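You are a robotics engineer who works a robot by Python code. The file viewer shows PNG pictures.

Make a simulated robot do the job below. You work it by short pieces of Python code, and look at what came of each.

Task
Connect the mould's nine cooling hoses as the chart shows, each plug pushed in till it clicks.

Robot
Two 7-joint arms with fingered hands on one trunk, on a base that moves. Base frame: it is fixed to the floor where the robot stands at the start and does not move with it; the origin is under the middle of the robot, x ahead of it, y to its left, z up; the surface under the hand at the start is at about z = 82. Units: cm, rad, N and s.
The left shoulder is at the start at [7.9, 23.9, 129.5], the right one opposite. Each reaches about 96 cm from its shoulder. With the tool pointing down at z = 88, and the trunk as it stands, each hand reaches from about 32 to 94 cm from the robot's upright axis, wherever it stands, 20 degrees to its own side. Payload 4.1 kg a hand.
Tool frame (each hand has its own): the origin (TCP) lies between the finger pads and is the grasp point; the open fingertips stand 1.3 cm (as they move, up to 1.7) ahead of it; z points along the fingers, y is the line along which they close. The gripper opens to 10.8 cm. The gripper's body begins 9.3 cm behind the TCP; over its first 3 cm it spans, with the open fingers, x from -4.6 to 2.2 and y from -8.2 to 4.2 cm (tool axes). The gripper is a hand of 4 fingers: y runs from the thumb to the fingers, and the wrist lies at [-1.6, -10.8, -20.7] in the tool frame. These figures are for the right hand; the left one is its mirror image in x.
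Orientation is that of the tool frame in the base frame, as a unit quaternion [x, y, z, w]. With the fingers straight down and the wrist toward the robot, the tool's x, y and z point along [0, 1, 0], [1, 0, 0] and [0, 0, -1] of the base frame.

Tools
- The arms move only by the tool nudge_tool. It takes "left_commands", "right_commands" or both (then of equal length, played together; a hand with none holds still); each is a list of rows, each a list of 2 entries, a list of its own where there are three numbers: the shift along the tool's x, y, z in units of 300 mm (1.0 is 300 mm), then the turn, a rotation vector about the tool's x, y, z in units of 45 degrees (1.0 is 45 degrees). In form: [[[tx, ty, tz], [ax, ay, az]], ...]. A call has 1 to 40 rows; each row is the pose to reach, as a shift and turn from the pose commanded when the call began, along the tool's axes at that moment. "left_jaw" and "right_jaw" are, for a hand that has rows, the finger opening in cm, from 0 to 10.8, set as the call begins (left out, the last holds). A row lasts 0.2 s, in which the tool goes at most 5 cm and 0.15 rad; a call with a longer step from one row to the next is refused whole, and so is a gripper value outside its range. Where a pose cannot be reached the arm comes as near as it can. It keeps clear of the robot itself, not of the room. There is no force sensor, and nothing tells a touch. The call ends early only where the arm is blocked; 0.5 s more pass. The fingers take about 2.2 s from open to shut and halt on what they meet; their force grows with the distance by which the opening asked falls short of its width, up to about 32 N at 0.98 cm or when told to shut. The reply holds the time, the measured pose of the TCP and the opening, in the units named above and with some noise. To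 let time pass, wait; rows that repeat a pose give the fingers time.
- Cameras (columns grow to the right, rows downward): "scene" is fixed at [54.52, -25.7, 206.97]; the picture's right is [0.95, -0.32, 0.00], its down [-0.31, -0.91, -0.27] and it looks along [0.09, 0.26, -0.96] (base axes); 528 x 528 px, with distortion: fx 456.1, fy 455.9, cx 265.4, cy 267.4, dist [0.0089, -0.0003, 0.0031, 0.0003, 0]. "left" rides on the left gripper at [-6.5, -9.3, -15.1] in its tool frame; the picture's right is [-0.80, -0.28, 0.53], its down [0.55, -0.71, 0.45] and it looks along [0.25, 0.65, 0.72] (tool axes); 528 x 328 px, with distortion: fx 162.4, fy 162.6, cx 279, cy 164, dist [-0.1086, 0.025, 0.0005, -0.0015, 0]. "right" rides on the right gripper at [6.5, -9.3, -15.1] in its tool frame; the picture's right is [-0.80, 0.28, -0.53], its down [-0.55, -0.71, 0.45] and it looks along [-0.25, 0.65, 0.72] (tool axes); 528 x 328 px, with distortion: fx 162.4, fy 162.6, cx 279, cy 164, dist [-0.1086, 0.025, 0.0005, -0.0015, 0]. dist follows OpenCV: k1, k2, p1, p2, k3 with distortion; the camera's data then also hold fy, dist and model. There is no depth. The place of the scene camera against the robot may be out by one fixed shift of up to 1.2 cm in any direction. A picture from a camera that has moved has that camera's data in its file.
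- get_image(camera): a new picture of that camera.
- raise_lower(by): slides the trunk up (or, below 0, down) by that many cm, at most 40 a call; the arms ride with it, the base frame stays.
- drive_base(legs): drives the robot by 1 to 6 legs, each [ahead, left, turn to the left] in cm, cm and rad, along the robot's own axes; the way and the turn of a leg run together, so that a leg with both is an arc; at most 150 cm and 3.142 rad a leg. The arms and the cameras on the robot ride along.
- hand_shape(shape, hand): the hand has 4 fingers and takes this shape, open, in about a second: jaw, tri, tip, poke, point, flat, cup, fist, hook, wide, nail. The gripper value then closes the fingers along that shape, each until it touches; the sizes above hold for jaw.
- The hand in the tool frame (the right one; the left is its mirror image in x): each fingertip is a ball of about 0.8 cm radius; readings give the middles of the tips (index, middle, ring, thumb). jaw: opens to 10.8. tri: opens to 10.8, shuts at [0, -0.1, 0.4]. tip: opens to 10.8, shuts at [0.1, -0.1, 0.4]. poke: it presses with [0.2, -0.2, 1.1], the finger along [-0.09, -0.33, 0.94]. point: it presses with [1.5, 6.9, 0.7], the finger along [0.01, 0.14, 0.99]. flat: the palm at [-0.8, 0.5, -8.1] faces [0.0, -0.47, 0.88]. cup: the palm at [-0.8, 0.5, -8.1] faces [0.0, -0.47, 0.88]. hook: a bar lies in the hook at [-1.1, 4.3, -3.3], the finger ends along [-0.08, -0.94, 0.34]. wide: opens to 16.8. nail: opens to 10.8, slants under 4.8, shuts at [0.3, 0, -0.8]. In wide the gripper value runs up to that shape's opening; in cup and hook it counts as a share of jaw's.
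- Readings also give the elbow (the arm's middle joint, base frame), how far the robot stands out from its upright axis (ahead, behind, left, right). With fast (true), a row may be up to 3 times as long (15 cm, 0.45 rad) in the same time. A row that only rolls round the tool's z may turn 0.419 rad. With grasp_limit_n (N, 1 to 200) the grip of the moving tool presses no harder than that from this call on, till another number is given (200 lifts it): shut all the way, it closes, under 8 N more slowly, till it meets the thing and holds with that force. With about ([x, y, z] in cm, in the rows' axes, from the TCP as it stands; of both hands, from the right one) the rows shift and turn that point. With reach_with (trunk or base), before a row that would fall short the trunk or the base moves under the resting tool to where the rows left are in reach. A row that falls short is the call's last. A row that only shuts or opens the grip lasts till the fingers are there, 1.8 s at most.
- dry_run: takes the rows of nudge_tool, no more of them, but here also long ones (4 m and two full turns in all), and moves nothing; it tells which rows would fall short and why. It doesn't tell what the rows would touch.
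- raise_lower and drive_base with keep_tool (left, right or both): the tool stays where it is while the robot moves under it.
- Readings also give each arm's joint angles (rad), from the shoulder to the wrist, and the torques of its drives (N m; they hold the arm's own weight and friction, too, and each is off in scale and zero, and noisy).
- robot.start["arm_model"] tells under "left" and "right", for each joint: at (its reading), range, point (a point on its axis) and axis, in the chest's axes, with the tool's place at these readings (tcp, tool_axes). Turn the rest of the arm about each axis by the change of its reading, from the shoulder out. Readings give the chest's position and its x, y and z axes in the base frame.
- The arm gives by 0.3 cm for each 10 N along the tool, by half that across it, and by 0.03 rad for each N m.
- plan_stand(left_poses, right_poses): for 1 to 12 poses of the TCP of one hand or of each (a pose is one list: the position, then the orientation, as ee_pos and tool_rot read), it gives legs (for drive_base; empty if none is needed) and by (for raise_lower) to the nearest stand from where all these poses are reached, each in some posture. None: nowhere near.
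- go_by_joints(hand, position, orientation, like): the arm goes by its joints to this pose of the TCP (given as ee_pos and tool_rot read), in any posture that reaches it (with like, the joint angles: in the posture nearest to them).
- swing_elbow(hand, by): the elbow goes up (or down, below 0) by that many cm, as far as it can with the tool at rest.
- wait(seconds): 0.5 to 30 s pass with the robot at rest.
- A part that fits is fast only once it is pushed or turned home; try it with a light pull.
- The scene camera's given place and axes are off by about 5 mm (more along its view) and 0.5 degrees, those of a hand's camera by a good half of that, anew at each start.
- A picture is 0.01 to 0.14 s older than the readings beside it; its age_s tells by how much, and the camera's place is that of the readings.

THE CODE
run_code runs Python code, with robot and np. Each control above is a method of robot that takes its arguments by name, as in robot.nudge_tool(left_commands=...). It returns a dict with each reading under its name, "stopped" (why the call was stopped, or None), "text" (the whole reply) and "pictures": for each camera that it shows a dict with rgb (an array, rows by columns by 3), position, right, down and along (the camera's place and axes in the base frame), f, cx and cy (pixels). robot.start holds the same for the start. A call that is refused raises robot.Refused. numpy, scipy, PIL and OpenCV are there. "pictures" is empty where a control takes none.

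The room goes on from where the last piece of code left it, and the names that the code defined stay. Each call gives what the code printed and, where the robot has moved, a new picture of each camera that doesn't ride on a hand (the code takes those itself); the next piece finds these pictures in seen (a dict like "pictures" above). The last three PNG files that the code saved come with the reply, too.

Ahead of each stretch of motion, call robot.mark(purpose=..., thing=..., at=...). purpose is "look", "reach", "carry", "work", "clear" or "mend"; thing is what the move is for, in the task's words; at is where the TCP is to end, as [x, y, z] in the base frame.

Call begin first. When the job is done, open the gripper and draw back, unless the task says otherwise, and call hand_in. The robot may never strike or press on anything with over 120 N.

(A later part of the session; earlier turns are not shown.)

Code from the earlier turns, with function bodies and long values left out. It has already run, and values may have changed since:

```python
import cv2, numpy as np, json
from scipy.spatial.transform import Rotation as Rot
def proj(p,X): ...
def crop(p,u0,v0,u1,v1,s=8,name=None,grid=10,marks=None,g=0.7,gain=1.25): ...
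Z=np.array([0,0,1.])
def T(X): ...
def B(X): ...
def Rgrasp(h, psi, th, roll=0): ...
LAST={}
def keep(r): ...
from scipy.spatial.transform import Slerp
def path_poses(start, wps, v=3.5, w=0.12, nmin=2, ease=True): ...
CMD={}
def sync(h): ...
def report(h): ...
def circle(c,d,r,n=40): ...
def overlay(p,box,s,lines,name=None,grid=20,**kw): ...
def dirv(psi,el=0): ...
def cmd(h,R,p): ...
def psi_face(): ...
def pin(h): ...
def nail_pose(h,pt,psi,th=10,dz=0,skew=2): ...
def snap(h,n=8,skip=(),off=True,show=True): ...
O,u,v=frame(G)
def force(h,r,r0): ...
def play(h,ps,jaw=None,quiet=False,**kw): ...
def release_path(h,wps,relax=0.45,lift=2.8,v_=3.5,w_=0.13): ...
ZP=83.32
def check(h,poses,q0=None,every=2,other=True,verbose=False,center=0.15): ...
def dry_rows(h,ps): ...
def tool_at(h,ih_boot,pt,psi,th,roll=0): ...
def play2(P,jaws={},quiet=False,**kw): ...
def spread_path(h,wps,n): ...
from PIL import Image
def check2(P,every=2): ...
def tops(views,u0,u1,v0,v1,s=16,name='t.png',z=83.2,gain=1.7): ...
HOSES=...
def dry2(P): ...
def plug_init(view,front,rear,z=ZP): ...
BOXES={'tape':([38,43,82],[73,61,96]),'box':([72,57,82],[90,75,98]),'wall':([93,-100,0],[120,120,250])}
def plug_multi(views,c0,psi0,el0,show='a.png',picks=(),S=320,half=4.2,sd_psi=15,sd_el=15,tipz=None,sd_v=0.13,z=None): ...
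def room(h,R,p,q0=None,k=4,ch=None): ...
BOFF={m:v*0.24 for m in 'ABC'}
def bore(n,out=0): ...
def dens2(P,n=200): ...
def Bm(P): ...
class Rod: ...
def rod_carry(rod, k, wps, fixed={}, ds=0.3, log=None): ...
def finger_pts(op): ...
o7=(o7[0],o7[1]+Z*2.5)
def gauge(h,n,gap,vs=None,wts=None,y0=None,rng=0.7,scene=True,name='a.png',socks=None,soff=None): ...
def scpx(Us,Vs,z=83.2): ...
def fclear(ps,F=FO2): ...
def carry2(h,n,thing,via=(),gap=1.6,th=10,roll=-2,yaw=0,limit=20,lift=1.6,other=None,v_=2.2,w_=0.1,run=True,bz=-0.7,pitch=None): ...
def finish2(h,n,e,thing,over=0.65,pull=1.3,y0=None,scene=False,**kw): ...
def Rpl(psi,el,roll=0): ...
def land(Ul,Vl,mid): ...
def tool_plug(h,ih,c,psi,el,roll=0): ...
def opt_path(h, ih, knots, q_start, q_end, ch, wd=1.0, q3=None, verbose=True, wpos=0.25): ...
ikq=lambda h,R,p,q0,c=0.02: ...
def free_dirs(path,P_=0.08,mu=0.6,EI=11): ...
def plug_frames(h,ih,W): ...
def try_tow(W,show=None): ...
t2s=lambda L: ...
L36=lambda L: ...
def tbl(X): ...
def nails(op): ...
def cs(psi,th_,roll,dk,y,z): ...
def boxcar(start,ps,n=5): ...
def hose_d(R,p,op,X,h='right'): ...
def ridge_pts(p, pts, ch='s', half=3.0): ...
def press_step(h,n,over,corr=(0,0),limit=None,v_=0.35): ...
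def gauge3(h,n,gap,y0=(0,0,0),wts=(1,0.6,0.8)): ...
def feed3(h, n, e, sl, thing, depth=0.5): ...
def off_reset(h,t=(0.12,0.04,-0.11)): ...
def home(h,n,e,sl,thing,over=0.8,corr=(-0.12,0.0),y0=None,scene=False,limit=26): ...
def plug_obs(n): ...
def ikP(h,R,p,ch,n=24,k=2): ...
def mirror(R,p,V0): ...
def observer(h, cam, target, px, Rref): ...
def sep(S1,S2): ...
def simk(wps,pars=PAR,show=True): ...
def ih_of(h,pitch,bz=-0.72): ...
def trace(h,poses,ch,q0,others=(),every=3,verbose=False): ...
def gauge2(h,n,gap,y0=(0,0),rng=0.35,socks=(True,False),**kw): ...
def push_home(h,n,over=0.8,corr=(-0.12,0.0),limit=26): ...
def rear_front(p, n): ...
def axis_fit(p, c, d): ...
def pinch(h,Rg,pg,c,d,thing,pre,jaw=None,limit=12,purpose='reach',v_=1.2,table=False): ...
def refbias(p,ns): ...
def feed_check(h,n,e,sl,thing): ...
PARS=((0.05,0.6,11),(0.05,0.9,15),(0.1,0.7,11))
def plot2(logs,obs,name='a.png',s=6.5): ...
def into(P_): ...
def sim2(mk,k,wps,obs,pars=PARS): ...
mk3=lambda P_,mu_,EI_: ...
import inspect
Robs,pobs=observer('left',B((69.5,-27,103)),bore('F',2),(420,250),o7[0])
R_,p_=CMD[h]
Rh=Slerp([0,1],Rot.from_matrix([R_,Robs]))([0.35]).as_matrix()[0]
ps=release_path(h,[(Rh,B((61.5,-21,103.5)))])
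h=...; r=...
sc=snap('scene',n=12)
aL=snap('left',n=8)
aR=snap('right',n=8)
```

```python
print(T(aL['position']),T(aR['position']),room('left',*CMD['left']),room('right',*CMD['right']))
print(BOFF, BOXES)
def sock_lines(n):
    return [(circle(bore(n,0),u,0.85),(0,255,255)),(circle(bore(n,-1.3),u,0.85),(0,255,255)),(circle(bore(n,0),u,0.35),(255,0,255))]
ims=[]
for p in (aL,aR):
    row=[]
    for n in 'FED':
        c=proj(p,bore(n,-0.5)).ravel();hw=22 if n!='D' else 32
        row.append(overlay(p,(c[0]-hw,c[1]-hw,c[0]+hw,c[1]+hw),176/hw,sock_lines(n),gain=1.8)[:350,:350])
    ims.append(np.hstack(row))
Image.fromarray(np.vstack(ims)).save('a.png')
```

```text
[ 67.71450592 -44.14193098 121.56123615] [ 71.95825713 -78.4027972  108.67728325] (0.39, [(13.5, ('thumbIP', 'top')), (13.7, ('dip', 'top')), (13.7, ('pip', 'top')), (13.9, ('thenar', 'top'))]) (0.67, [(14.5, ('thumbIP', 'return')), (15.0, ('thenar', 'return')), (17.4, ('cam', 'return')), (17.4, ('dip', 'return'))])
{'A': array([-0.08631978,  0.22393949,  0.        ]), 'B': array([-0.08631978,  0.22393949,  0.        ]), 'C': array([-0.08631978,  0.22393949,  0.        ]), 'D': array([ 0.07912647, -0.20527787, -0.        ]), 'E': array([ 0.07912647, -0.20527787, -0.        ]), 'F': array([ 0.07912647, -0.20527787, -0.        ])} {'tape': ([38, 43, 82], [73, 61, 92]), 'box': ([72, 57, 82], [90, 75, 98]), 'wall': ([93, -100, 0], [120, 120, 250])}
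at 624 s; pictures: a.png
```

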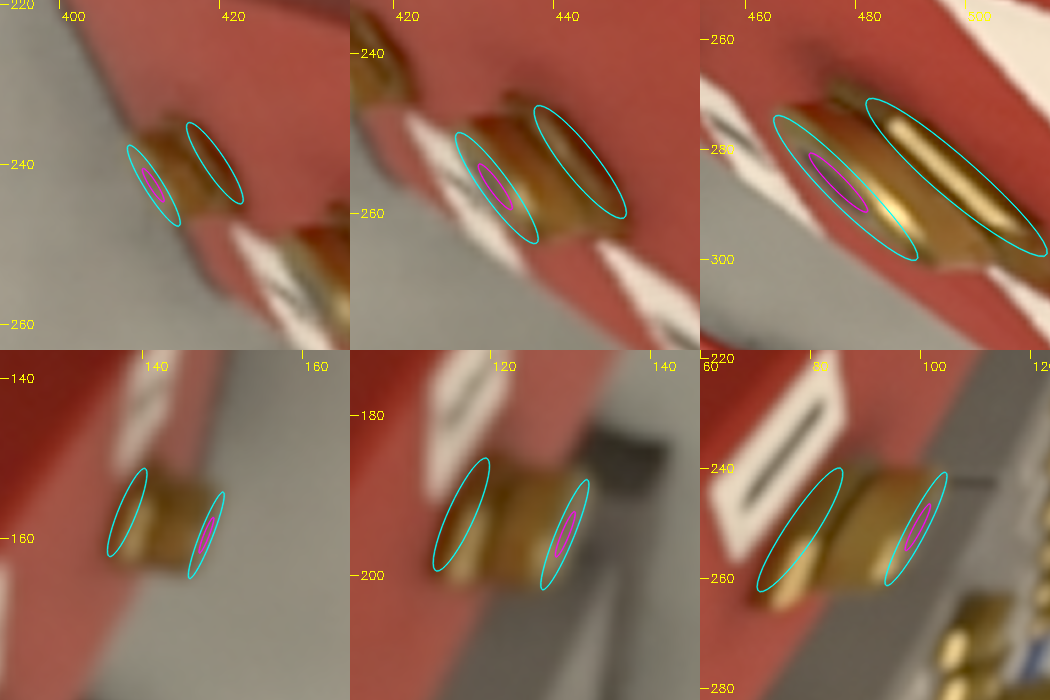

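```python
tops([sc,aR,aL],53,78,-75,-54,s=20,name='b.png',z=83.1)
cR,psR,_=plug_multi([sc,aR,aL],B((60.25,-59.58,ZP)),146,0,show='a.png',z=(ZP,0.08),sd_el=3)
cL,psL,_=plug_multi([sc,aR,aL],B((58.4,-61.82,ZP)),137,0,show='c.png',z=(ZP,0.08),sd_el=3)
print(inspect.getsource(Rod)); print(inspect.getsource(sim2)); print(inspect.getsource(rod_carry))
```

```text
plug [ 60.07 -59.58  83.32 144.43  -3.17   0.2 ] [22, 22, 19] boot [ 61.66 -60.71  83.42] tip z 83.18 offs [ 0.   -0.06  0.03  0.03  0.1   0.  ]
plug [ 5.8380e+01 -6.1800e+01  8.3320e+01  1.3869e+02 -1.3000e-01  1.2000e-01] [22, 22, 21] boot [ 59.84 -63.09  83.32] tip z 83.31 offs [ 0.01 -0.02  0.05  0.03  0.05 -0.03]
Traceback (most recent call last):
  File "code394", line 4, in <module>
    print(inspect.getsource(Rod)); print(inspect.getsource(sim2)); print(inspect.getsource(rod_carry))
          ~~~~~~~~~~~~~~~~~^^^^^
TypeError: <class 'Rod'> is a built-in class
at 624 s; pictures: b.png, a.png, c.png
```

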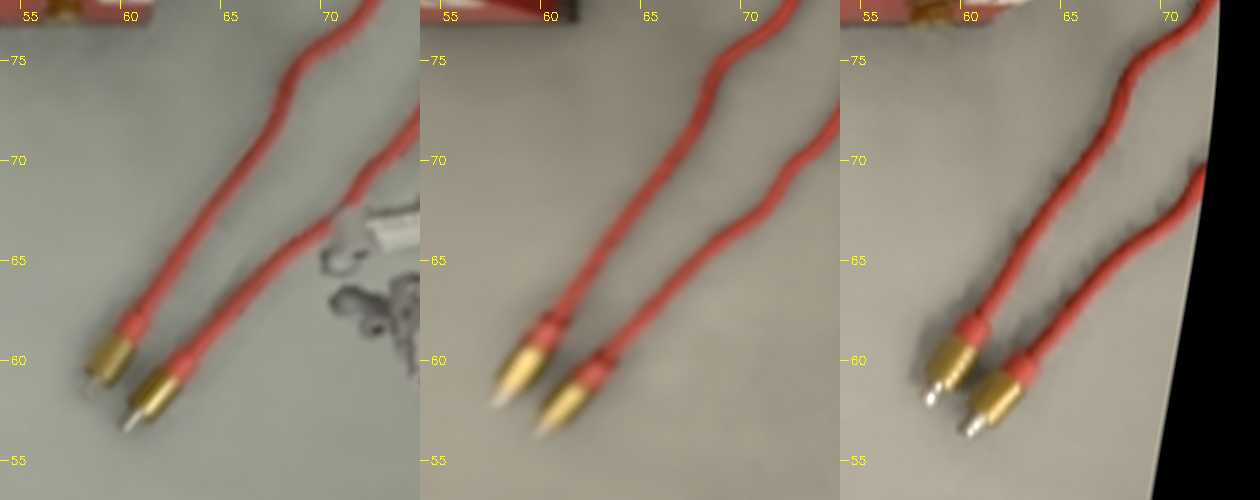

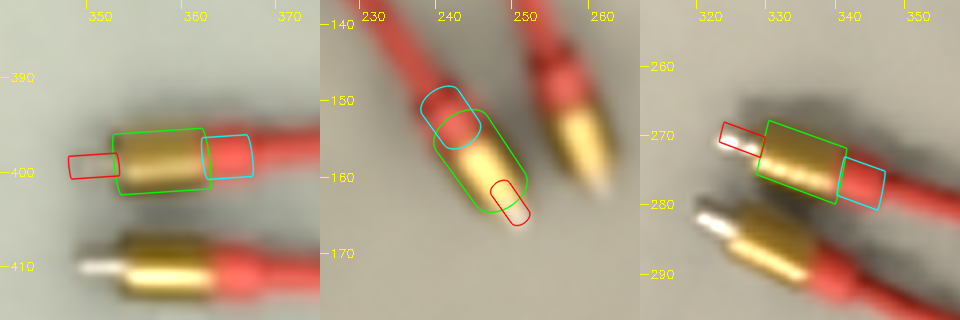

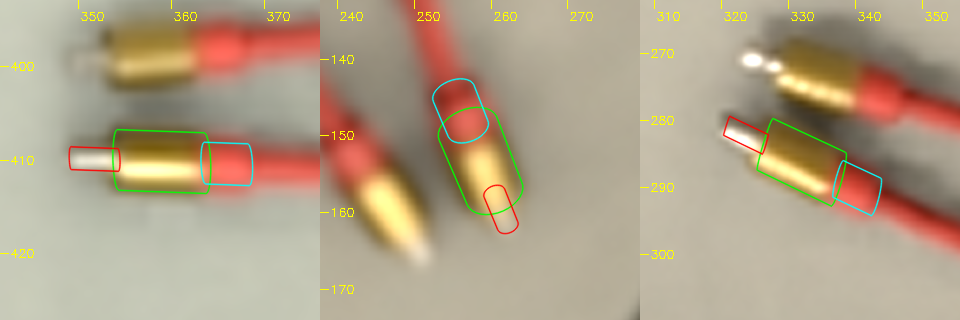

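```python
R3X=np.array([(61.66,-60.71),(65.2,-63.2),(68.4,-65.5),(71.4,-67.7),(74.1,-68.5),(76.6,-71.4),(79.8,-73.6),(81.8,-76.4),(81.1,-79.1),(78.9,-80),(75.5,-77.5),(72,-75),(69.8,-72.7),(67.3,-70.9),(65,-68),(62.3,-65.5),(59.84,-63.09)])
R3D=dens2(np.c_[R3X,np.full(len(R3X),82.9)],160);print('len',np.linalg.norm(np.diff(R3D,axis=0),axis=1).sum())
def rod_from(Xc,P,mu,EI,n=22):
    # Xc: curve from LEFT boot to RIGHT boot, with plug axes given
    rd=Rod(np.array([50.,-50]),0,L=56,n=n,EI=EI,P=P,mu=mu)
    (cA,pA),(cB,pB),mid=Xc
    dA=np.array([np.cos(np.radians(pA)),np.sin(np.radians(pA))]);dB=np.array([np.cos(np.radians(pB)),np.sin(np.radians(pB))])
    M=dens2(np.r_[[cA-dA*2.6],mid,[cB-dB*2.6]],n+1);X=np.r_[[cA+dA*2.5],M,[cB+dB*2.5]]
    d=np.diff(X,axis=0);rd.l=np.linalg.norm(d,axis=1);rd.R=Rot.from_euler('z',np.arctan2(d[:,1],d[:,0])[:,None]).as_matrix();rd.p=np.r_[X[0],83.3]
    rd.Q=np.einsum('nji,njk->nik',rd.R[:-1],rd.R[1:]);h_=rd.l[1:-1].mean();rd.K=np.array([0.8*EI,EI,EI])/h_
    rd.sa[4:-4]=np.repeat(rd.l[1:-1],3)*np.tile([1/6,.5,5/6],n);rd.W=(np.arange(rd.N)[None]<rd.si[:,None])*rd.l[None]+(np.arange(rd.N)[None]==rd.si[:,None])*rd.sa[:,None]
    return rd
XC3=((T(cL)[:2],psL),(T(cR)[:2],psR),R3X[-2:0:-1])
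def shove_sim(path,pars=PARS):
    logs=[];rds=[]
    for P_,mu_,EI_ in pars:
        rd=rod_from(XC3,P_,mu_,EI_)
        for i in range(6): rd.step()
        log=[rd.nodes()];Pp=dens2(path,int(np.linalg.norm(np.diff(path,axis=0),axis=1).sum()/0.2)) if len(path)>2 else np.linspace(path[0],path[1],int(np.linalg.norm(np.diff(path,axis=0))/0.2))
        for q_ in Pp: rd.step(post=(q_,0.9))
        log.append(rd.nodes())
        for i in range(15): rd.step()
        log.append(rd.nodes());logs.append(log);rds.append(rd)
        print('  ',(P_,mu_,EI_),'R',[np.round(x,1).tolist() for x in rd.plug(1)[:2]],'L',[np.round(x,1).tolist() for x in rd.plug(0)[:2]])
    return logs,rds
import time;t0=time.time();L_=[]
for path in ([(65.4,-65.7),(70,-60)],[(63.7,-64.1),(68.2,-59.2)]):
    print(path);lg,rds=shove_sim(np.array(path,float));L_+=lg
plot2(L_,[],s=5);print(time.time()-t0)
```

```text
len 57.1709273510713
[(65.4, -65.7), (70, -60)]
   (0.05, 0.6, 11) R [[66.5, -53.7, 83.3], 124.2] L [[58.3, -61.8, 83.3], 138.6]
   (0.05, 0.9, 15) R [[66.3, -53.8, 83.3], 124.8] L [[58.3, -61.8, 83.3], 138.6]
   (0.1, 0.7, 11) R [[65.3, -54.8, 83.3], 132.1] L [[58.3, -61.8, 83.3], 138.2]
[(63.7, -64.1), (68.2, -59.2)]
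   (0.05, 0.6, 11) R [[65.9, -53.9, 83.3], 122.1] L [[58.3, -61.8, 83.3], 138.8]
   (0.05, 0.9, 15) R [[65.8, -54.0, 83.3], 122.5] L [[58.3, -61.8, 83.3], 138.8]
   (0.1, 0.7, 11) R [[65.1, -54.4, 83.3], 127.7] L [[58.3, -61.8, 83.3], 138.6]
1.9188342094421387
at 624 s; pictures: a.png
```

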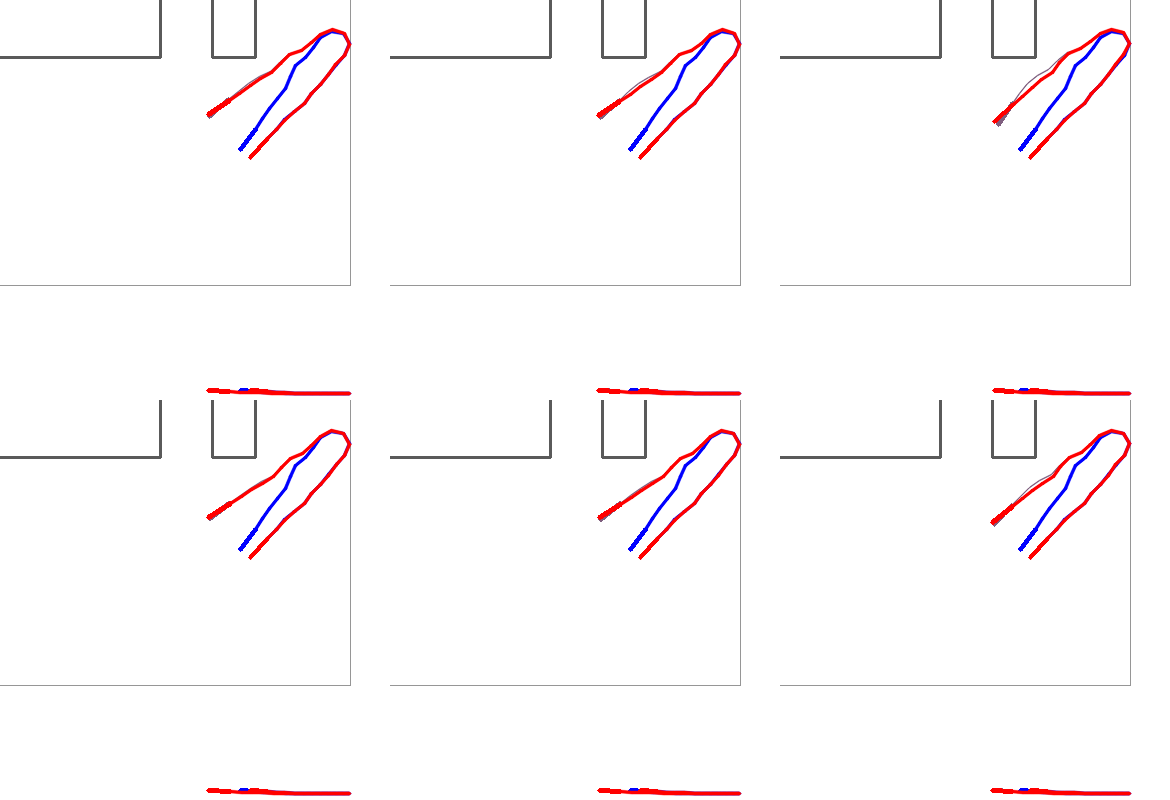

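```python
def pin_pose(h,pt,psi,th_=0,roll=0):
    R=Rgrasp(h,psi,th_,roll);return R,B(pt)-R@pin(h)
half=len(R3D)//2;RLEG,LLEG=R3D[:half].copy(),R3D[half:].copy()
for pt in [(65.4,-65.7),(64.9,-65.2),(64.4,-64.7),(64.0,-64.3)]:
    for psi in (46,52):
        R_,p_=pin_pose('right',(*pt,83.55),psi);print(pt,psi,hose_d(R_,p_,0,RLEG)-0.4,hose_d(R_,p_,0,LLEG)-0.4)
Rs,ps_=pin_pose('right',(64.9,-65.2,87.0),50)
P={'right':path_poses(CMD['right'],[cmd('right',Rs,ps_)],v=3,w=0.12)}
P['left']=spread_path('left',[cmd('left',Robs,pobs)],len(P['right']))
q=check2(P);dry2(P)
```

```text
(65.4, -65.7) 46 0.66 0.7999999999999999
(65.4, -65.7) 52 0.89 0.7499999999999999
(64.9, -65.2) 46 0.5599999999999999 0.85
(64.9, -65.2) 52 0.7999999999999999 0.7999999999999999
(64.4, -64.7) 46 0.49 0.91
(64.4, -64.7) 52 0.6900000000000001 0.86
(64.0, -64.3) 46 0.43999999999999995 0.88
(64.0, -64.3) 52 0.59 0.89
rows 16 margins {'right': np.float64(0.65), 'left': np.float64(0.39)} ik 0.0 {'right': [1.6, 0.8, -1.8, 1.7, -2.1, 1.4, -1.0], 'left': [1.2, 1.0, -1.4, 1.5, -1.0, 1.2, -0.9]}
  arms (15.3, (15, 'thumbIP', 'cam')) [(2.4, ('l', 'wrist', 'h_k1'), 14), (2.9, ('l', 'mcp', 'h_k1'), 12), (3.1, ('l', 'pip', 'h_k3'), 15), (4.0, ('l', 'w6', 'h_k1'), 14), (4.0, ('r', 'thumbIP', 'table'), 15), (4.4, ('r', 'dip', 'table'), 15)]
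  dry2: every row is in reach
at 624 s; pictures: scene
```

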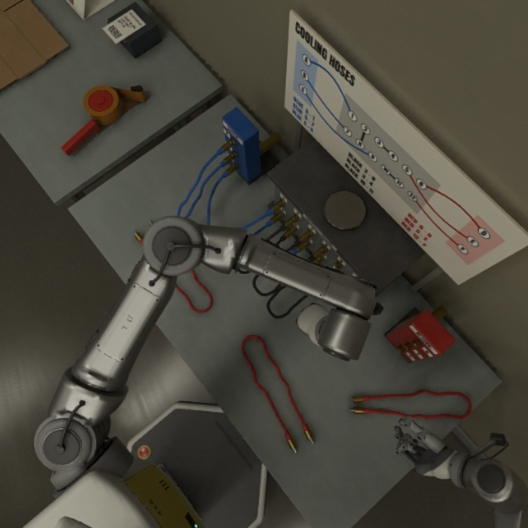

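```python
SP=(64.55,-64.85)
Rs,ps_=pin_pose('right',(*SP,86.3),53)
P={'right':path_poses(CMD['right'],[cmd('right',Rs,ps_)],v=3,w=0.12)}
P['left']=spread_path('left',[cmd('left',Robs,pobs)],len(P['right']))
robot.mark(purpose='reach',thing='red hose for 12-F',at=ps_.round(1).tolist())
r=play2(P,jaws={'right':0},grasp_limit_n=8)
aR=snap('right',n=8);aL=snap('left',n=8)
Rg,pg=pin_pose('right',(*SP,83.55),53)
F=finger_pts(0);Pw=pg+F[:,:3]@Rg.T
L=[(circle(x,Z,r_),(255,0,255)) for x,r_ in zip(Pw[[0,12,13,14,15]],F[[0,12,13,14,15],3])]+[(Bm(R3D),(0,255,0))]
overlay(aR,(200,130,340,260),7,L,name='a.png',gain=1.9)
crop(aL,0,0,528,328,s=2,gain=1.8,grid=50,name='b.png')
```

```text
right t 628.5 T [ 64.6  -65.31  85.26] err [ 0.09  0.05 -0.12] [ 0.05  0.16 -0.03] [ 1.  7. -1.] w 0.0 tips [0.25, 0.52, -0.82] [0.35, -0.59, -0.87] 
  q [1.58, 0.77, -1.76, 1.72, -2.11, 1.37, -1.06] tau [21.16, 5.67, 7.17, -1.06, -0.17, 0.22, -0.11] chest z 118.32
left t 628.5 T [ 60.   -37.84  90.56] err [ 0.07 -0.01 -0.03] [ 0.05  0.03 -0.11] [ 1. -2. -0.] w 2.21 tips [-0.23, 1.86, -0.76] [-0.08, -1.88, -0.89] 
  q [1.14, 1.03, -1.33, 1.52, -1.08, 1.18, -0.82] tau [21.91, 11.19, 9.3, 1.03, 1.42, -0.16, 0.09] chest z 118.32
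  right edges 20 0 mad 0.08 corr [-0.03 -0.14 -0.12] [ 1.5  1.5 -0.2] bias [0.41 0.  ]
  off [0.19 0.11 0.04] [-1.2  5.4 -0.4]
  left edges 19 6 mad 0.06 corr [-0.13  0.15 -0.23] [-0.7  2.1  4.3] bias [0.24 0.27]
  off [0.05 0.02 0.27] [-1.7 -5.5 -2.2]
at 629 s; pictures: scene, a.png, b.png
```

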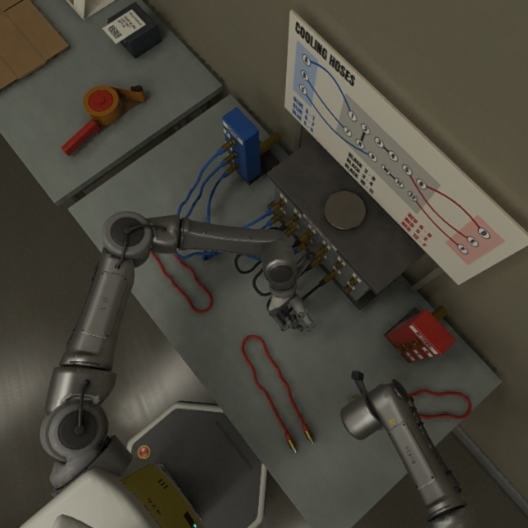

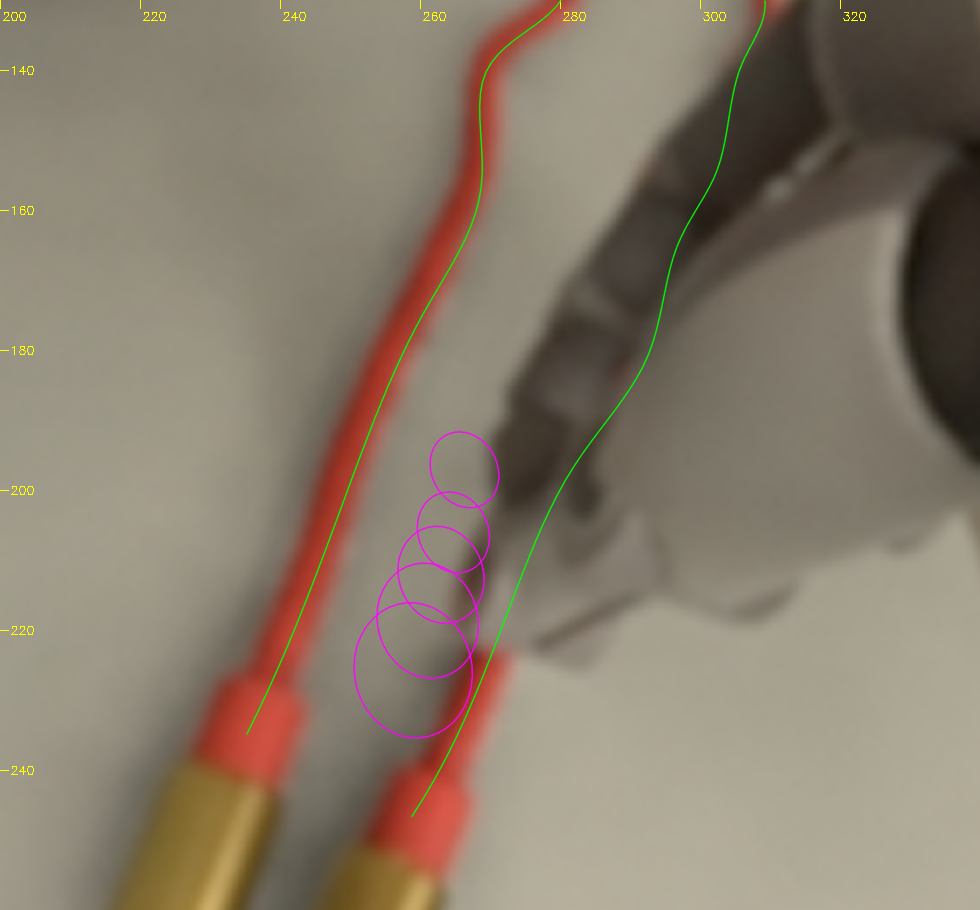

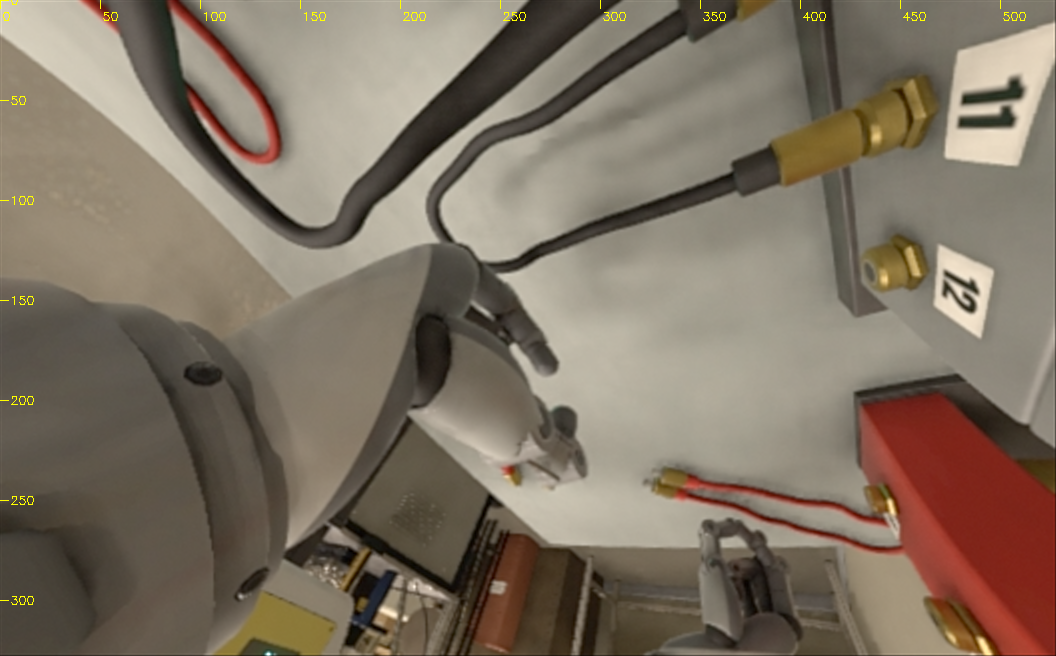

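```python
h='right'
W=[pin_pose(h,(*SP,83.5),53),pin_pose(h,(66.9,-62.2,83.5),45),pin_pose(h,(68.7,-59.6,83.5),36)]
ps=path_poses(CMD[h],[cmd(h,*W[0])],v=1.3,ease=False)
ps+=path_poses(ps[-1],[cmd(h,*w_) for w_ in W[1:]],v=1.1,w=0.06)
check(h,ps)
robot.mark(purpose='work',thing='red hose for 12-F: part its two plugs',at=W[-1][1].round(1).tolist())
r0=dict(LAST);r=play(h,ps);print(force(h,r,r0))
aR=snap('right',n=8);aL=snap('left',n=8,off=False);sc=snap('scene',n=6)
tops([aR,aL],53,78,-75,-48,s=20,name='a.png',z=83.1)
crop(aR,0,0,528,328,s=2,gain=1.8,grid=50,name='b.png')
```

```text
rows 12 margin 0.56 ik err 0.0 q end [1.56, 0.51, -1.77, 1.34, -1.97, 1.45, -0.94]
   [(0.6, ('thumbIP', 'table'), 11), (1.0, ('dip', 'table'), 2), (1.4, ('mid', 'table'), 2), (1.9, ('ring', 'table'), 11), (2.9, ('pip', 'table'), 2), (3.6, ('thenar', 'table'), 11), (4.5, ('mcp', 'return'), 11)]
right t 631.4 T [ 68.29 -59.82  82.54] err [-0.05 -0.05 -0.07] [-0.27  0.08 -0.06] [-6.  4.  7.] w 0.0 tips [0.25, 0.52, -0.82] [0.35, -0.59, -0.87] 
  q [1.52, 0.53, -1.71, 1.37, -2.02, 1.5, -0.95] tau [22.77, 5.75, 7.46, -1.06, -0.21, 0.13, -0.09] chest z 118.21
[0.2 0.5 1.9]
  right edges 15 0 mad 0.02 corr [ 0.   -0.07 -0.07] [ 0.2  1.1 -0.6] bias [0.31 0.  ]
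  off [-0.01 -0.03  0.02] [-7.   4.7  7.3]
  left edges 19 5 mad 0.05 corr [-0.13  0.14 -0.25] [-1.3  1.5  4.3] bias [0.25 0.09]
at 631 s; pictures: scene, a.png, b.png
```

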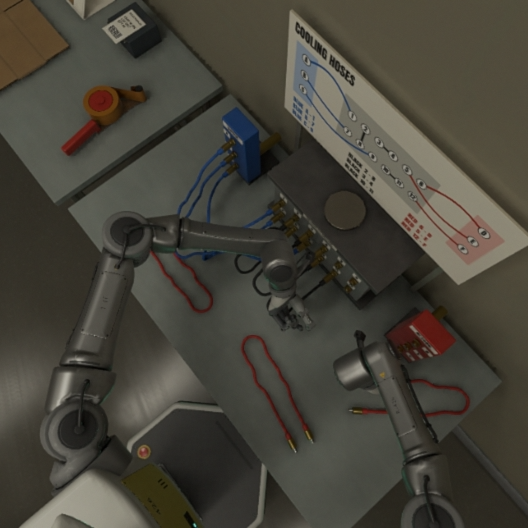

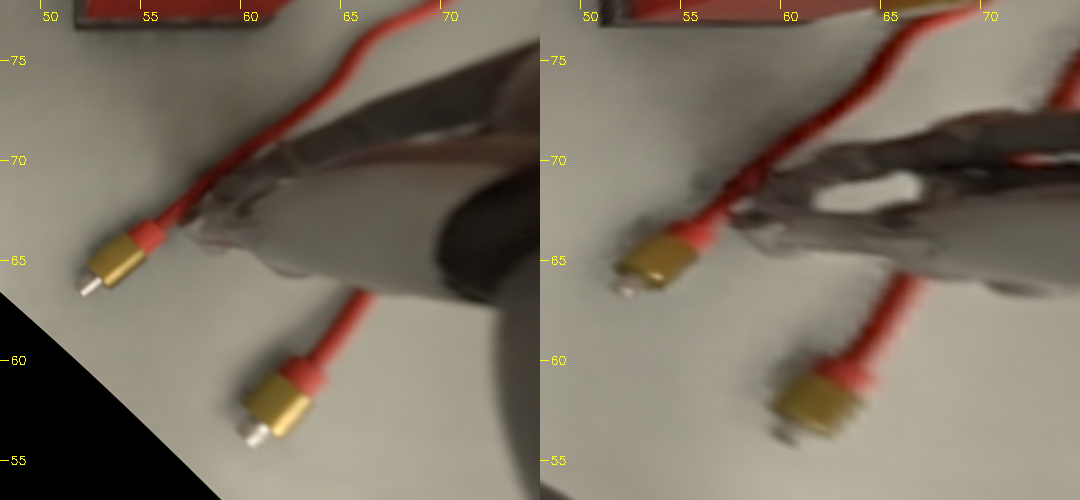

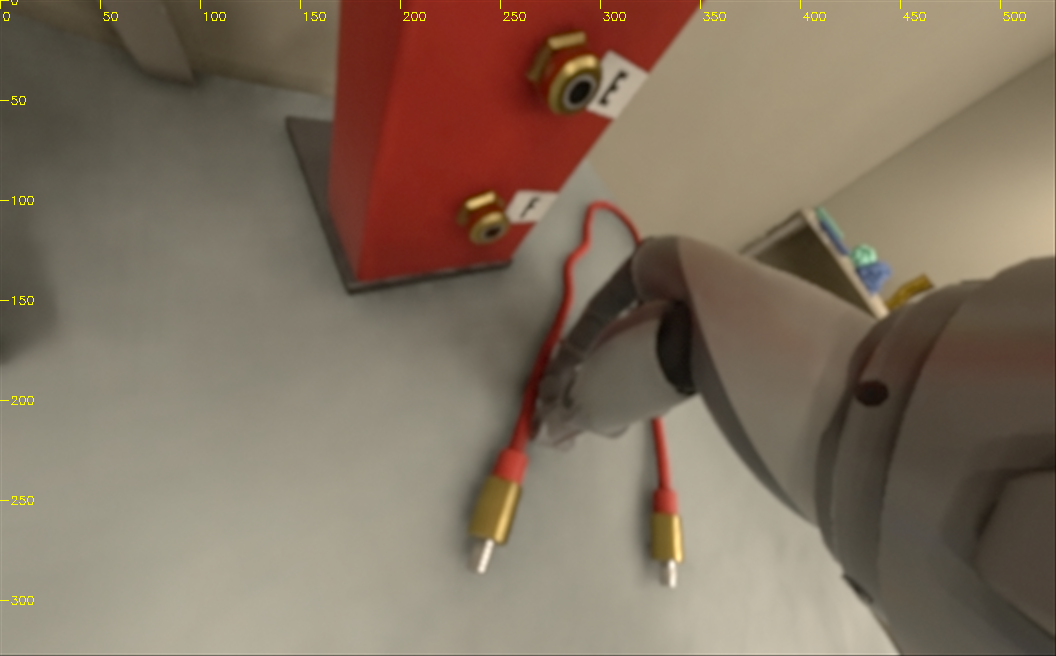

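```python
c0,p0_=plug_init(aR,(243,270),(251,240));print(T(c0),p0_)
cR,psR,_=plug_multi([aR,aL],B((65.0,-53.8,ZP)),130,0,show='a.png',z=(ZP,0.08),sd_el=3)
cL,psL,_=plug_multi([aR,sc],B((58.2,-61.6,ZP)),139,0,show='c.png',z=(ZP,0.08),sd_el=3)
for psi in (psR,128,124,120):
    Rg,pg=nail_pose('right',cR-dirv(psR)*2.0,psi,11,dz=-0.27,skew=0)
    print(psi);ps=path_poses(CMD['right'],[cmd('right',CMD['right'][0],CMD['right'][1]+Z*2),cmd('right',Rg,pg+Z*2.5),cmd('right',Rg,pg)]);check('right',ps)
```

```text
[ 65.06810271 -53.65838103  83.32      ] 133.18105456674039
plug [ 6.5210e+01 -5.3750e+01  8.3370e+01  1.2934e+02 -9.0000e-02  1.0000e-01] [22, 20] boot [ 66.45 -55.26  83.37] tip z 83.37 offs [ 0.09 -0.04 -0.1  -0.  ]
plug [ 58.07 -61.64  83.35 136.72   0.57   0.28] [22, 22] boot [ 59.49 -62.98  83.33] tip z 83.38 offs [ 0.   -0.02  0.02 -0.01]
129.3392864183859
rows 17 margin 0.06 ik err 0.0 q end [1.37, 0.83, -1.71, 1.44, -1.44, 0.39, -2.94]
   [(0.5, ('thumbIP', 'table'), 16), (1.0, ('dip', 'table'), 16), (1.2, ('mid', 'table'), 16), (1.3, ('ring', 'table'), 16), (2.7, ('pip', 'sF'), 8), (2.9, ('pip', 'table'), 16), (3.2, ('mcp', 'sE'), 8)]
128
rows 17 margin 0.13 ik err 0.0 q end [1.39, 0.83, -1.74, 1.45, -1.47, 0.38, -2.87]
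   [(0.5, ('thumbIP', 'table'), 16), (1.0, ('dip', 'table'), 16), (1.2, ('mid', 'table'), 16), (1.3, ('ring', 'table'), 16), (2.7, ('pip', 'sF'), 8), (2.9, ('pip', 'table'), 16), (3.2, ('mcp', 'sE'), 8)]
124
rows 17 margin 0.36 ik err 0.0 q end [1.46, 0.82, -1.82, 1.48, -1.59, 0.34, -2.64]
   [(0.5, ('thumbIP', 'table'), 16), (1.0, ('dip', 'table'), 16), (1.2, ('mid', 'table'), 16), (1.3, ('ring', 'table'), 16), (2.8, ('pip', 'sF'), 8), (2.9, ('pip', 'table'), 16), (3.2, ('ring', 'sF'), 14)]
120
rows 16 margin 0.51 ik err 0.0 q end [1.5, 0.81, -1.85, 1.51, -1.76, 0.35, -2.38]
   [(0.5, ('thumbIP', 'table'), 15), (1.0, ('dip', 'table'), 15), (1.2, ('mid', 'table'), 15), (1.3, ('ring', 'table'), 15), (2.9, ('pip', 'sF'), 8), (2.9, ('pip', 'table'), 15), (3.4, ('mcp', 'sE'), 8)]
at 631 s; pictures: a.png, c.png
```

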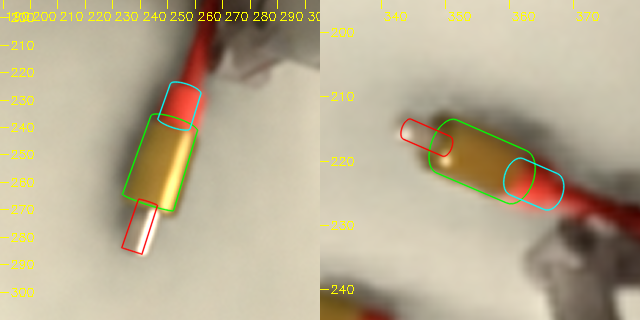

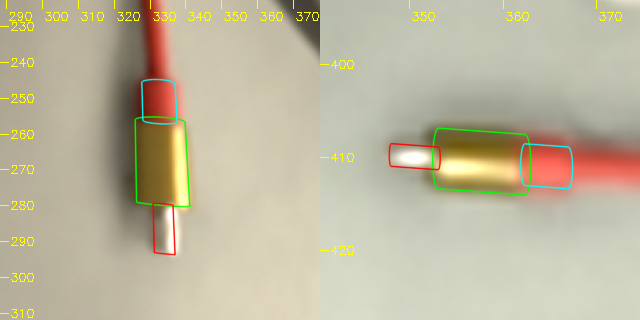

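```python
h='right'
Rg,pg=nail_pose(h,cR-dirv(psR)*2.0,psR+1,11,dz=-0.27,skew=6)
R_,p_=CMD[h]
back=B((-0.5,-0.4,0))
ps=path_poses(CMD[h],[(R_,p_+Z*1.8+back),cmd(h,Rg,pg+Z*2.6)],v=2.5,w=0.13)
q=check(h,ps);dry_rows(h,ps)
ps2=path_poses(ps[-1],[cmd(h,Rg,pg)],v=1.2)
ih=ih_of(h,11)
via=[cmd(h,*tool_at(h,ih[0]*0+[0.15,0,-0.7],(65.5,-55.0,85.6),85,11)),cmd(h,*tool_at(h,np.array([0.15,0,-0.7]),(66.2,-55.8,87),40,11))]
Rn,pn=tool_at(h,np.array([0.15,0,-0.7]),T(bore('F',6)),psi_face(),10,-2)
ps3=path_poses(ps2[-1],[(ps2[-1][0],ps2[-1][1]+Z*1.2)]+via+[cmd(h,Rn,pn)],v=2.2,w=0.1)
q=check(h,ps+ps2+ps3); dry_rows(h,ps+ps2+ps3)
```

```text
rows 15 margin 0.33 ik err 0.0 q end [1.51, 0.84, -1.83, 1.51, -1.53, 0.35, -2.67]
   [(1.4, ('thumbIP', 'table'), 0), (1.8, ('dip', 'table'), 0), (2.2, ('mid', 'table'), 0), (2.7, ('ring', 'table'), 0), (3.2, ('ring', 'sF'), 14), (3.7, ('pip', 'table'), 0), (4.2, ('pip', 'sF'), 10)]
  dry: every row is in reach
rows 45 margin 0.28 ik err 0.0 q end [1.6, 0.37, -1.7, 1.09, -1.81, 1.73, -0.47]
   [(0.8, ('thumbIP', 'table'), 18), (1.3, ('dip', 'table'), 18), (1.4, ('mid', 'table'), 18), (1.6, ('ring', 'table'), 18), (3.0, ('cam', 'top'), 44), (3.2, ('pip', 'table'), 18), (3.2, ('ring', 'sF'), 14)]
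  dry: every row is in reach
at 631 s; pictures: scene
```

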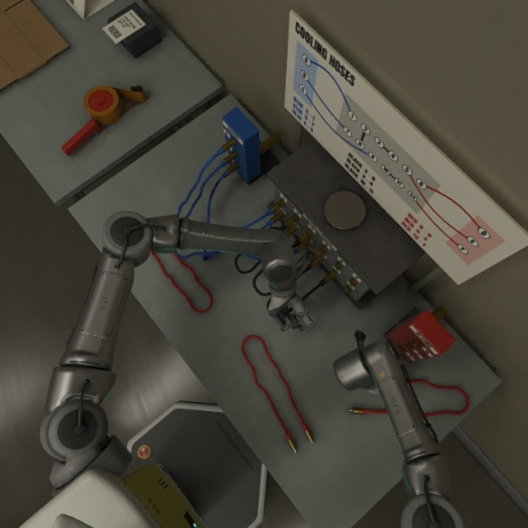

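```python
robot.mark(purpose='reach',thing='red hose plug for F',at=pg.round(1).tolist())
r=play(h,ps[:3],quiet=True);r=play(h,ps[3:],jaw=2.6)
aR=snap('right',n=10);aL=snap('left',n=8,off=False)
cR,psR,_=plug_multi([aR,aL],cR,psR,0,show='a.png',z=(ZP,0.06),sd_el=3)
crop(aR,0,0,528,328,s=2,gain=1.8,grid=50,name='b.png')
```

```text
right t 635.5 T [ 66.66 -54.94  85.19] err [0.2  0.18 0.03] [0.07 0.31 0.01] [-7.  1.  6.] w 2.57 tips [0.09, 2.11, -0.65] [-0.05, -2.15, -0.89] 
  q [1.54, 0.84, -1.87, 1.52, -1.53, 0.34, -2.65] tau [21.81, 5.45, 8.7, -1.76, 0.57, -0.78, -0.18] chest z 118.01
  right edges 57 0 mad 0.09 corr [ 0.05 -0.11  0.06] [ 3.8 -1.  -0.7] bias [0.46 0.  ]
  off [0.33 0.32 0.08] [-4.6 -0.4  8.8]
  left edges 19 5 mad 0.06 corr [-0.12  0.18 -0.26] [-2.   0.8  2.3] bias [0.24 0.12]
plug [ 6.5110e+01 -5.3600e+01  8.3310e+01  1.2672e+02  6.4000e-01 -1.2000e-01] [22, 19] boot [ 66.28 -55.16  83.29] tip z 83.34 offs [-0.02  0.04 -0.04 -0.01]
at 636 s; pictures: scene, a.png, b.png
```

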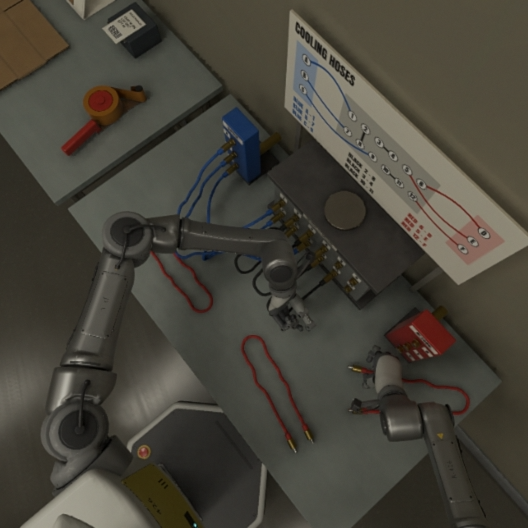

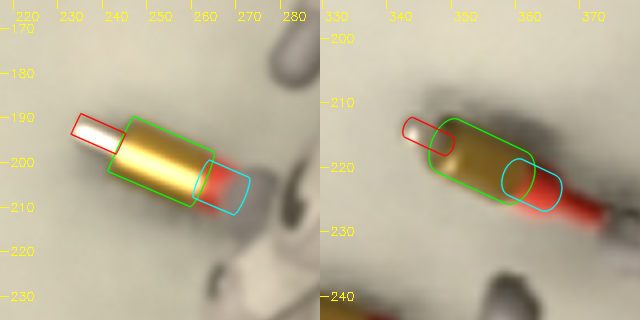

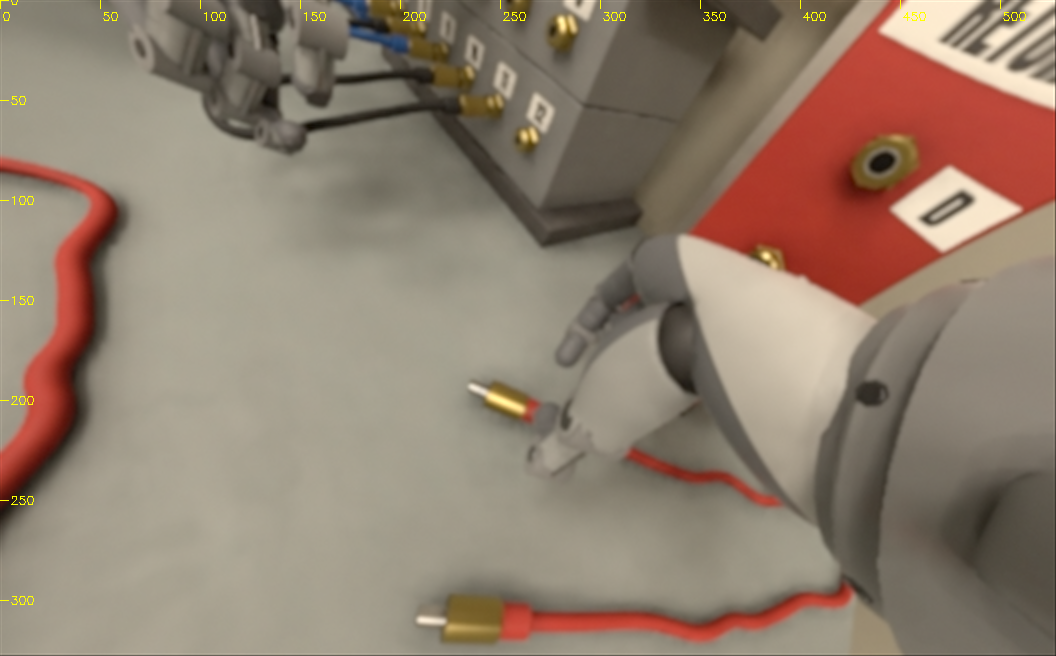

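```python
d=dirv(psR);Rg,pg=nail_pose(h,cR-d*2.0,psR,11,dz=-0.27,skew=3)
b=pinch(h,Rg,pg,cR,d,'red hose plug for F',pg+Z*1.0)
```

```text
down F [-1.7 -0.9  0.8] [0.09, 2.11, -0.65] [-0.05, -2.15, -0.89]
true-aim [-0.14 -0.06 -0.06]
shut w 0.82 [0.26, 1.1, -0.79] [0.25, -1.3, -0.86] F [-0.8 -0.8  1.5]
at 639 s; pictures: scene, a.png
```

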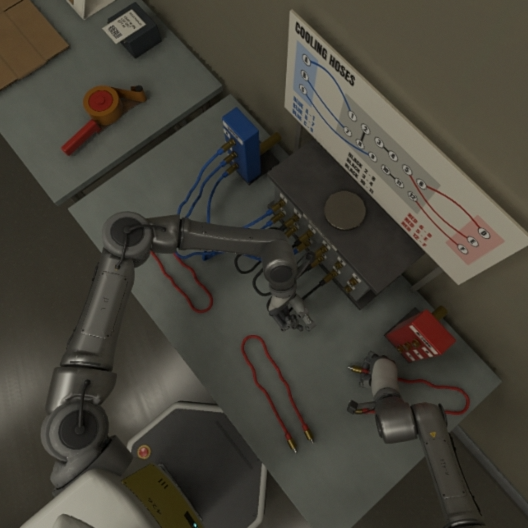

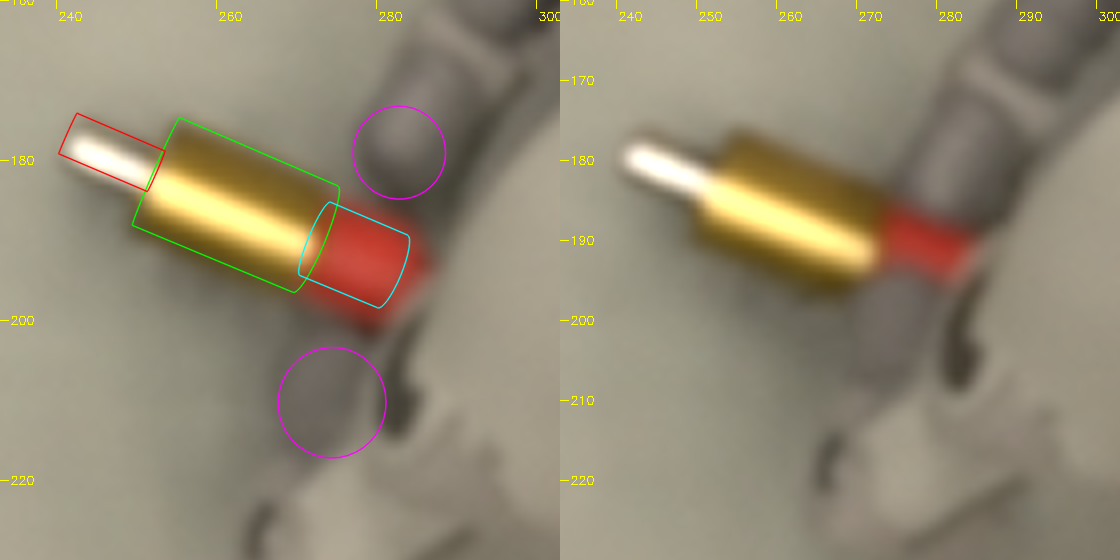

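```python
import copy
_,rds0=shove_sim(np.array([(64.5,-64.8),(66.7,-62.4),(68.3,-59.9)]))
def carry_sim(rds0,k,wps,fixed={},obs=[]):
    logs=[];out=[]
    for rd0 in rds0:
        rd=copy.deepcopy(rd0);rd.obs=obs;log=[];o=rod_carry(rd,k,wps,fixed=fixed,log=log,ds=0.4);logs.append(log);out.append((rd,o[0]))
        print('   Mmax',o[1],'end',o[2],'other',[np.round(x,1).tolist() for x in rd.plug(1-k)],'minV',round(min(X[:,1].min() for X in log),1))
    return logs,out
cF=lambda g:T(bore('F',g+2.5));L_=[]
for wps in ([((65.1,-53.6,84.6),127,0,0),((65.6,-53.2,85.8),85,0,0),((67.8,-54.6,87.2),40,0,0),(cF(1.6),0,0,0),(cF(-1.3),0,0,0)],
            [((65.1,-53.6,84.6),127,0,0),((62,-54,85.6),85,0,0),((63.5,-56,87.2),35,0,0),(cF(1.6),0,0,0),(cF(-1.3),0,0,0)]):
    print(wps[1]);lg,outs=carry_sim(rds0,1,wps);L_+=lg
plot2(L_,[],s=5)
```

```text
(0.05, 0.6, 11) R [[65.3, -54.4, 83.3], 125.8] L [[58.3, -61.8, 83.3], 138.7]
   (0.05, 0.9, 15) R [[65.2, -54.5, 83.3], 126.2] L [[58.3, -61.8, 83.3], 138.7]
   (0.1, 0.7, 11) R [[64.4, -55.1, 83.3], 132.1] L [[58.3, -61.8, 83.3], 138.4]
((65.6, -53.2, 85.8), 85, 0, 0)
   Mmax [0.2 1.  2.6] end [ 0.2 -0.9  2. ] other [[57.4, -60.9, 83.3], 130.5, 2.8] minV -79.9
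   Mmax [0.3 1.2 3.6] end [ 0.3 -1.1  2.9] other [[57.7, -61.1, 83.3], 130.1, 2.5] minV -79.9
   Mmax [0.2 0.9 2.7] end [ 0.2 -0.8  2.1] other [[58.1, -61.3, 83.3], 128.2, 1.9] minV -79.8
((62, -54, 85.6), 85, 0, 0)
   Mmax [0.2 0.9 2.6] end [ 0.2 -0.8  1.6] other [[56.1, -60.3, 83.3], 128.5, 2.8] minV -79.9
   Mmax [0.3 1.1 3.5] end [ 0.3 -1.   2.2] other [[56.5, -60.5, 83.3], 126.9, 2.7] minV -79.9
   Mmax [0.2 0.8 2.8] end [ 0.2 -0.7  1.7] other [[57.9, -61.1, 83.3], 121.0, 1.9] minV -79.8
at 639 s; pictures: a.png
```

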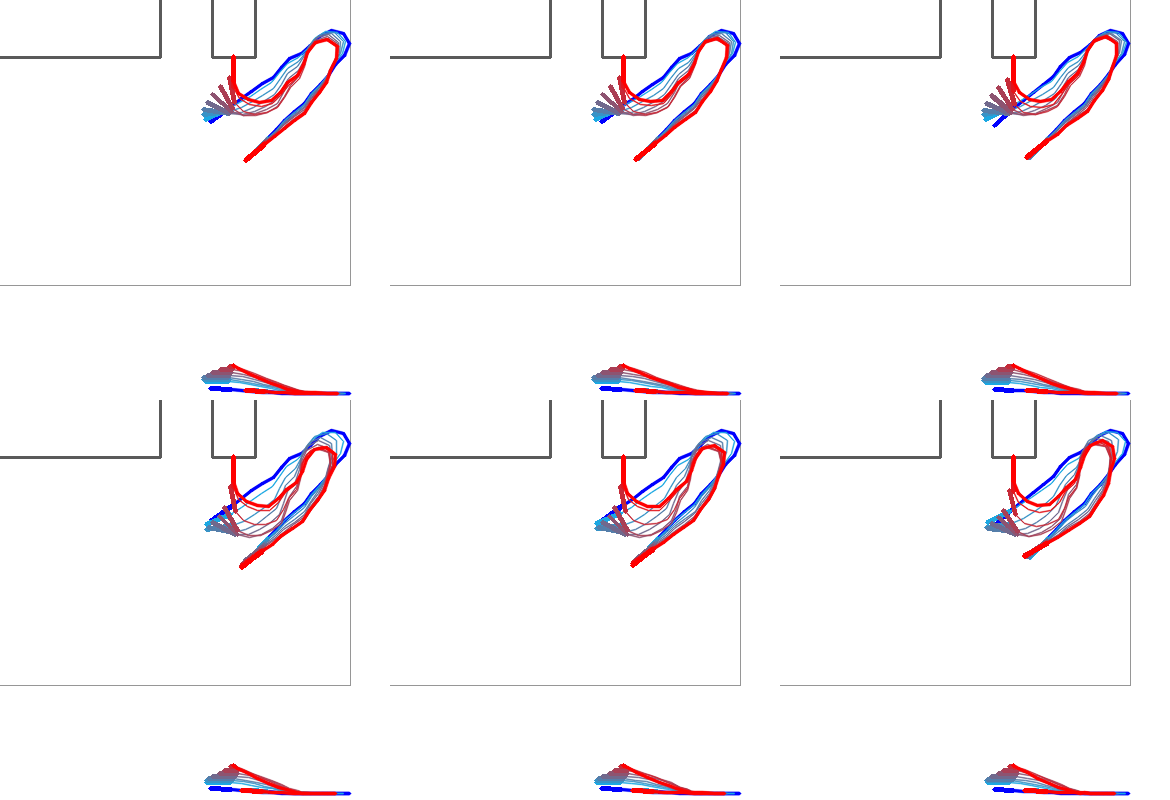

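```python
ih=ih_of(h,11)
via=[cmd(h,*tool_plug(h,ih,(62.8,-53.8,85.8),85,0)),cmd(h,*tool_plug(h,ih,(64.5,-55.8,87.3),35,0))]
ps=carry2(h,'F','red hose plug for F',via,gap=1.6,th=11,roll=-2,yaw=-2,lift=1.2,run=False)
r=carry2(h,'F','red hose plug for F',via,gap=1.6,th=11,roll=-2,yaw=-2,lift=1.2)
e,sl=gauge2(h,'F',1.6,rng=0.8)
crop(gauge.vs[0],0,0,528,328,s=2,gain=1.8,grid=50,name='c.png')
```

```text
rows 26 margin 0.28 ik err 0.0 q end [1.61, 0.37, -1.72, 1.1, -1.78, 1.73, -0.43]
   [(0.9, ('thumbIP', 'table'), 0), (1.4, ('dip', 'table'), 0), (1.5, ('mid', 'table'), 0), (1.6, ('ring', 'table'), 0), (3.3, ('pip', 'table'), 0), (3.5, ('cam', 'top'), 25), (3.8, ('thenar', 'table'), 0)]
  dry: every row is in reach
w 0.64 [0.29, 0.93, -0.71] [0.24, -1.22, -0.89]
  off [ 0.09  0.13 -0.07] [-1.6 -1.3  4.5]
   right [ 0.84 -0.54] sock 0.0 [0.23 0.26] | front 3.14 y 0.16 slope 2 tip 0.21 [0.28 0.3 ]
   left [ 0.44 -0.9 ] sock 0.0 [0.26 0.35] | front 3.16 y 0.18 slope 1 tip 0.2 [0.3  0.33]
  GAUGE tip gap,left,up [ 1.83  0.14 -0.16] heading,el [2.4 0.1] resid [0. 0.] w 0.64
at 646 s; pictures: scene, a.png, b.png, c.png
```

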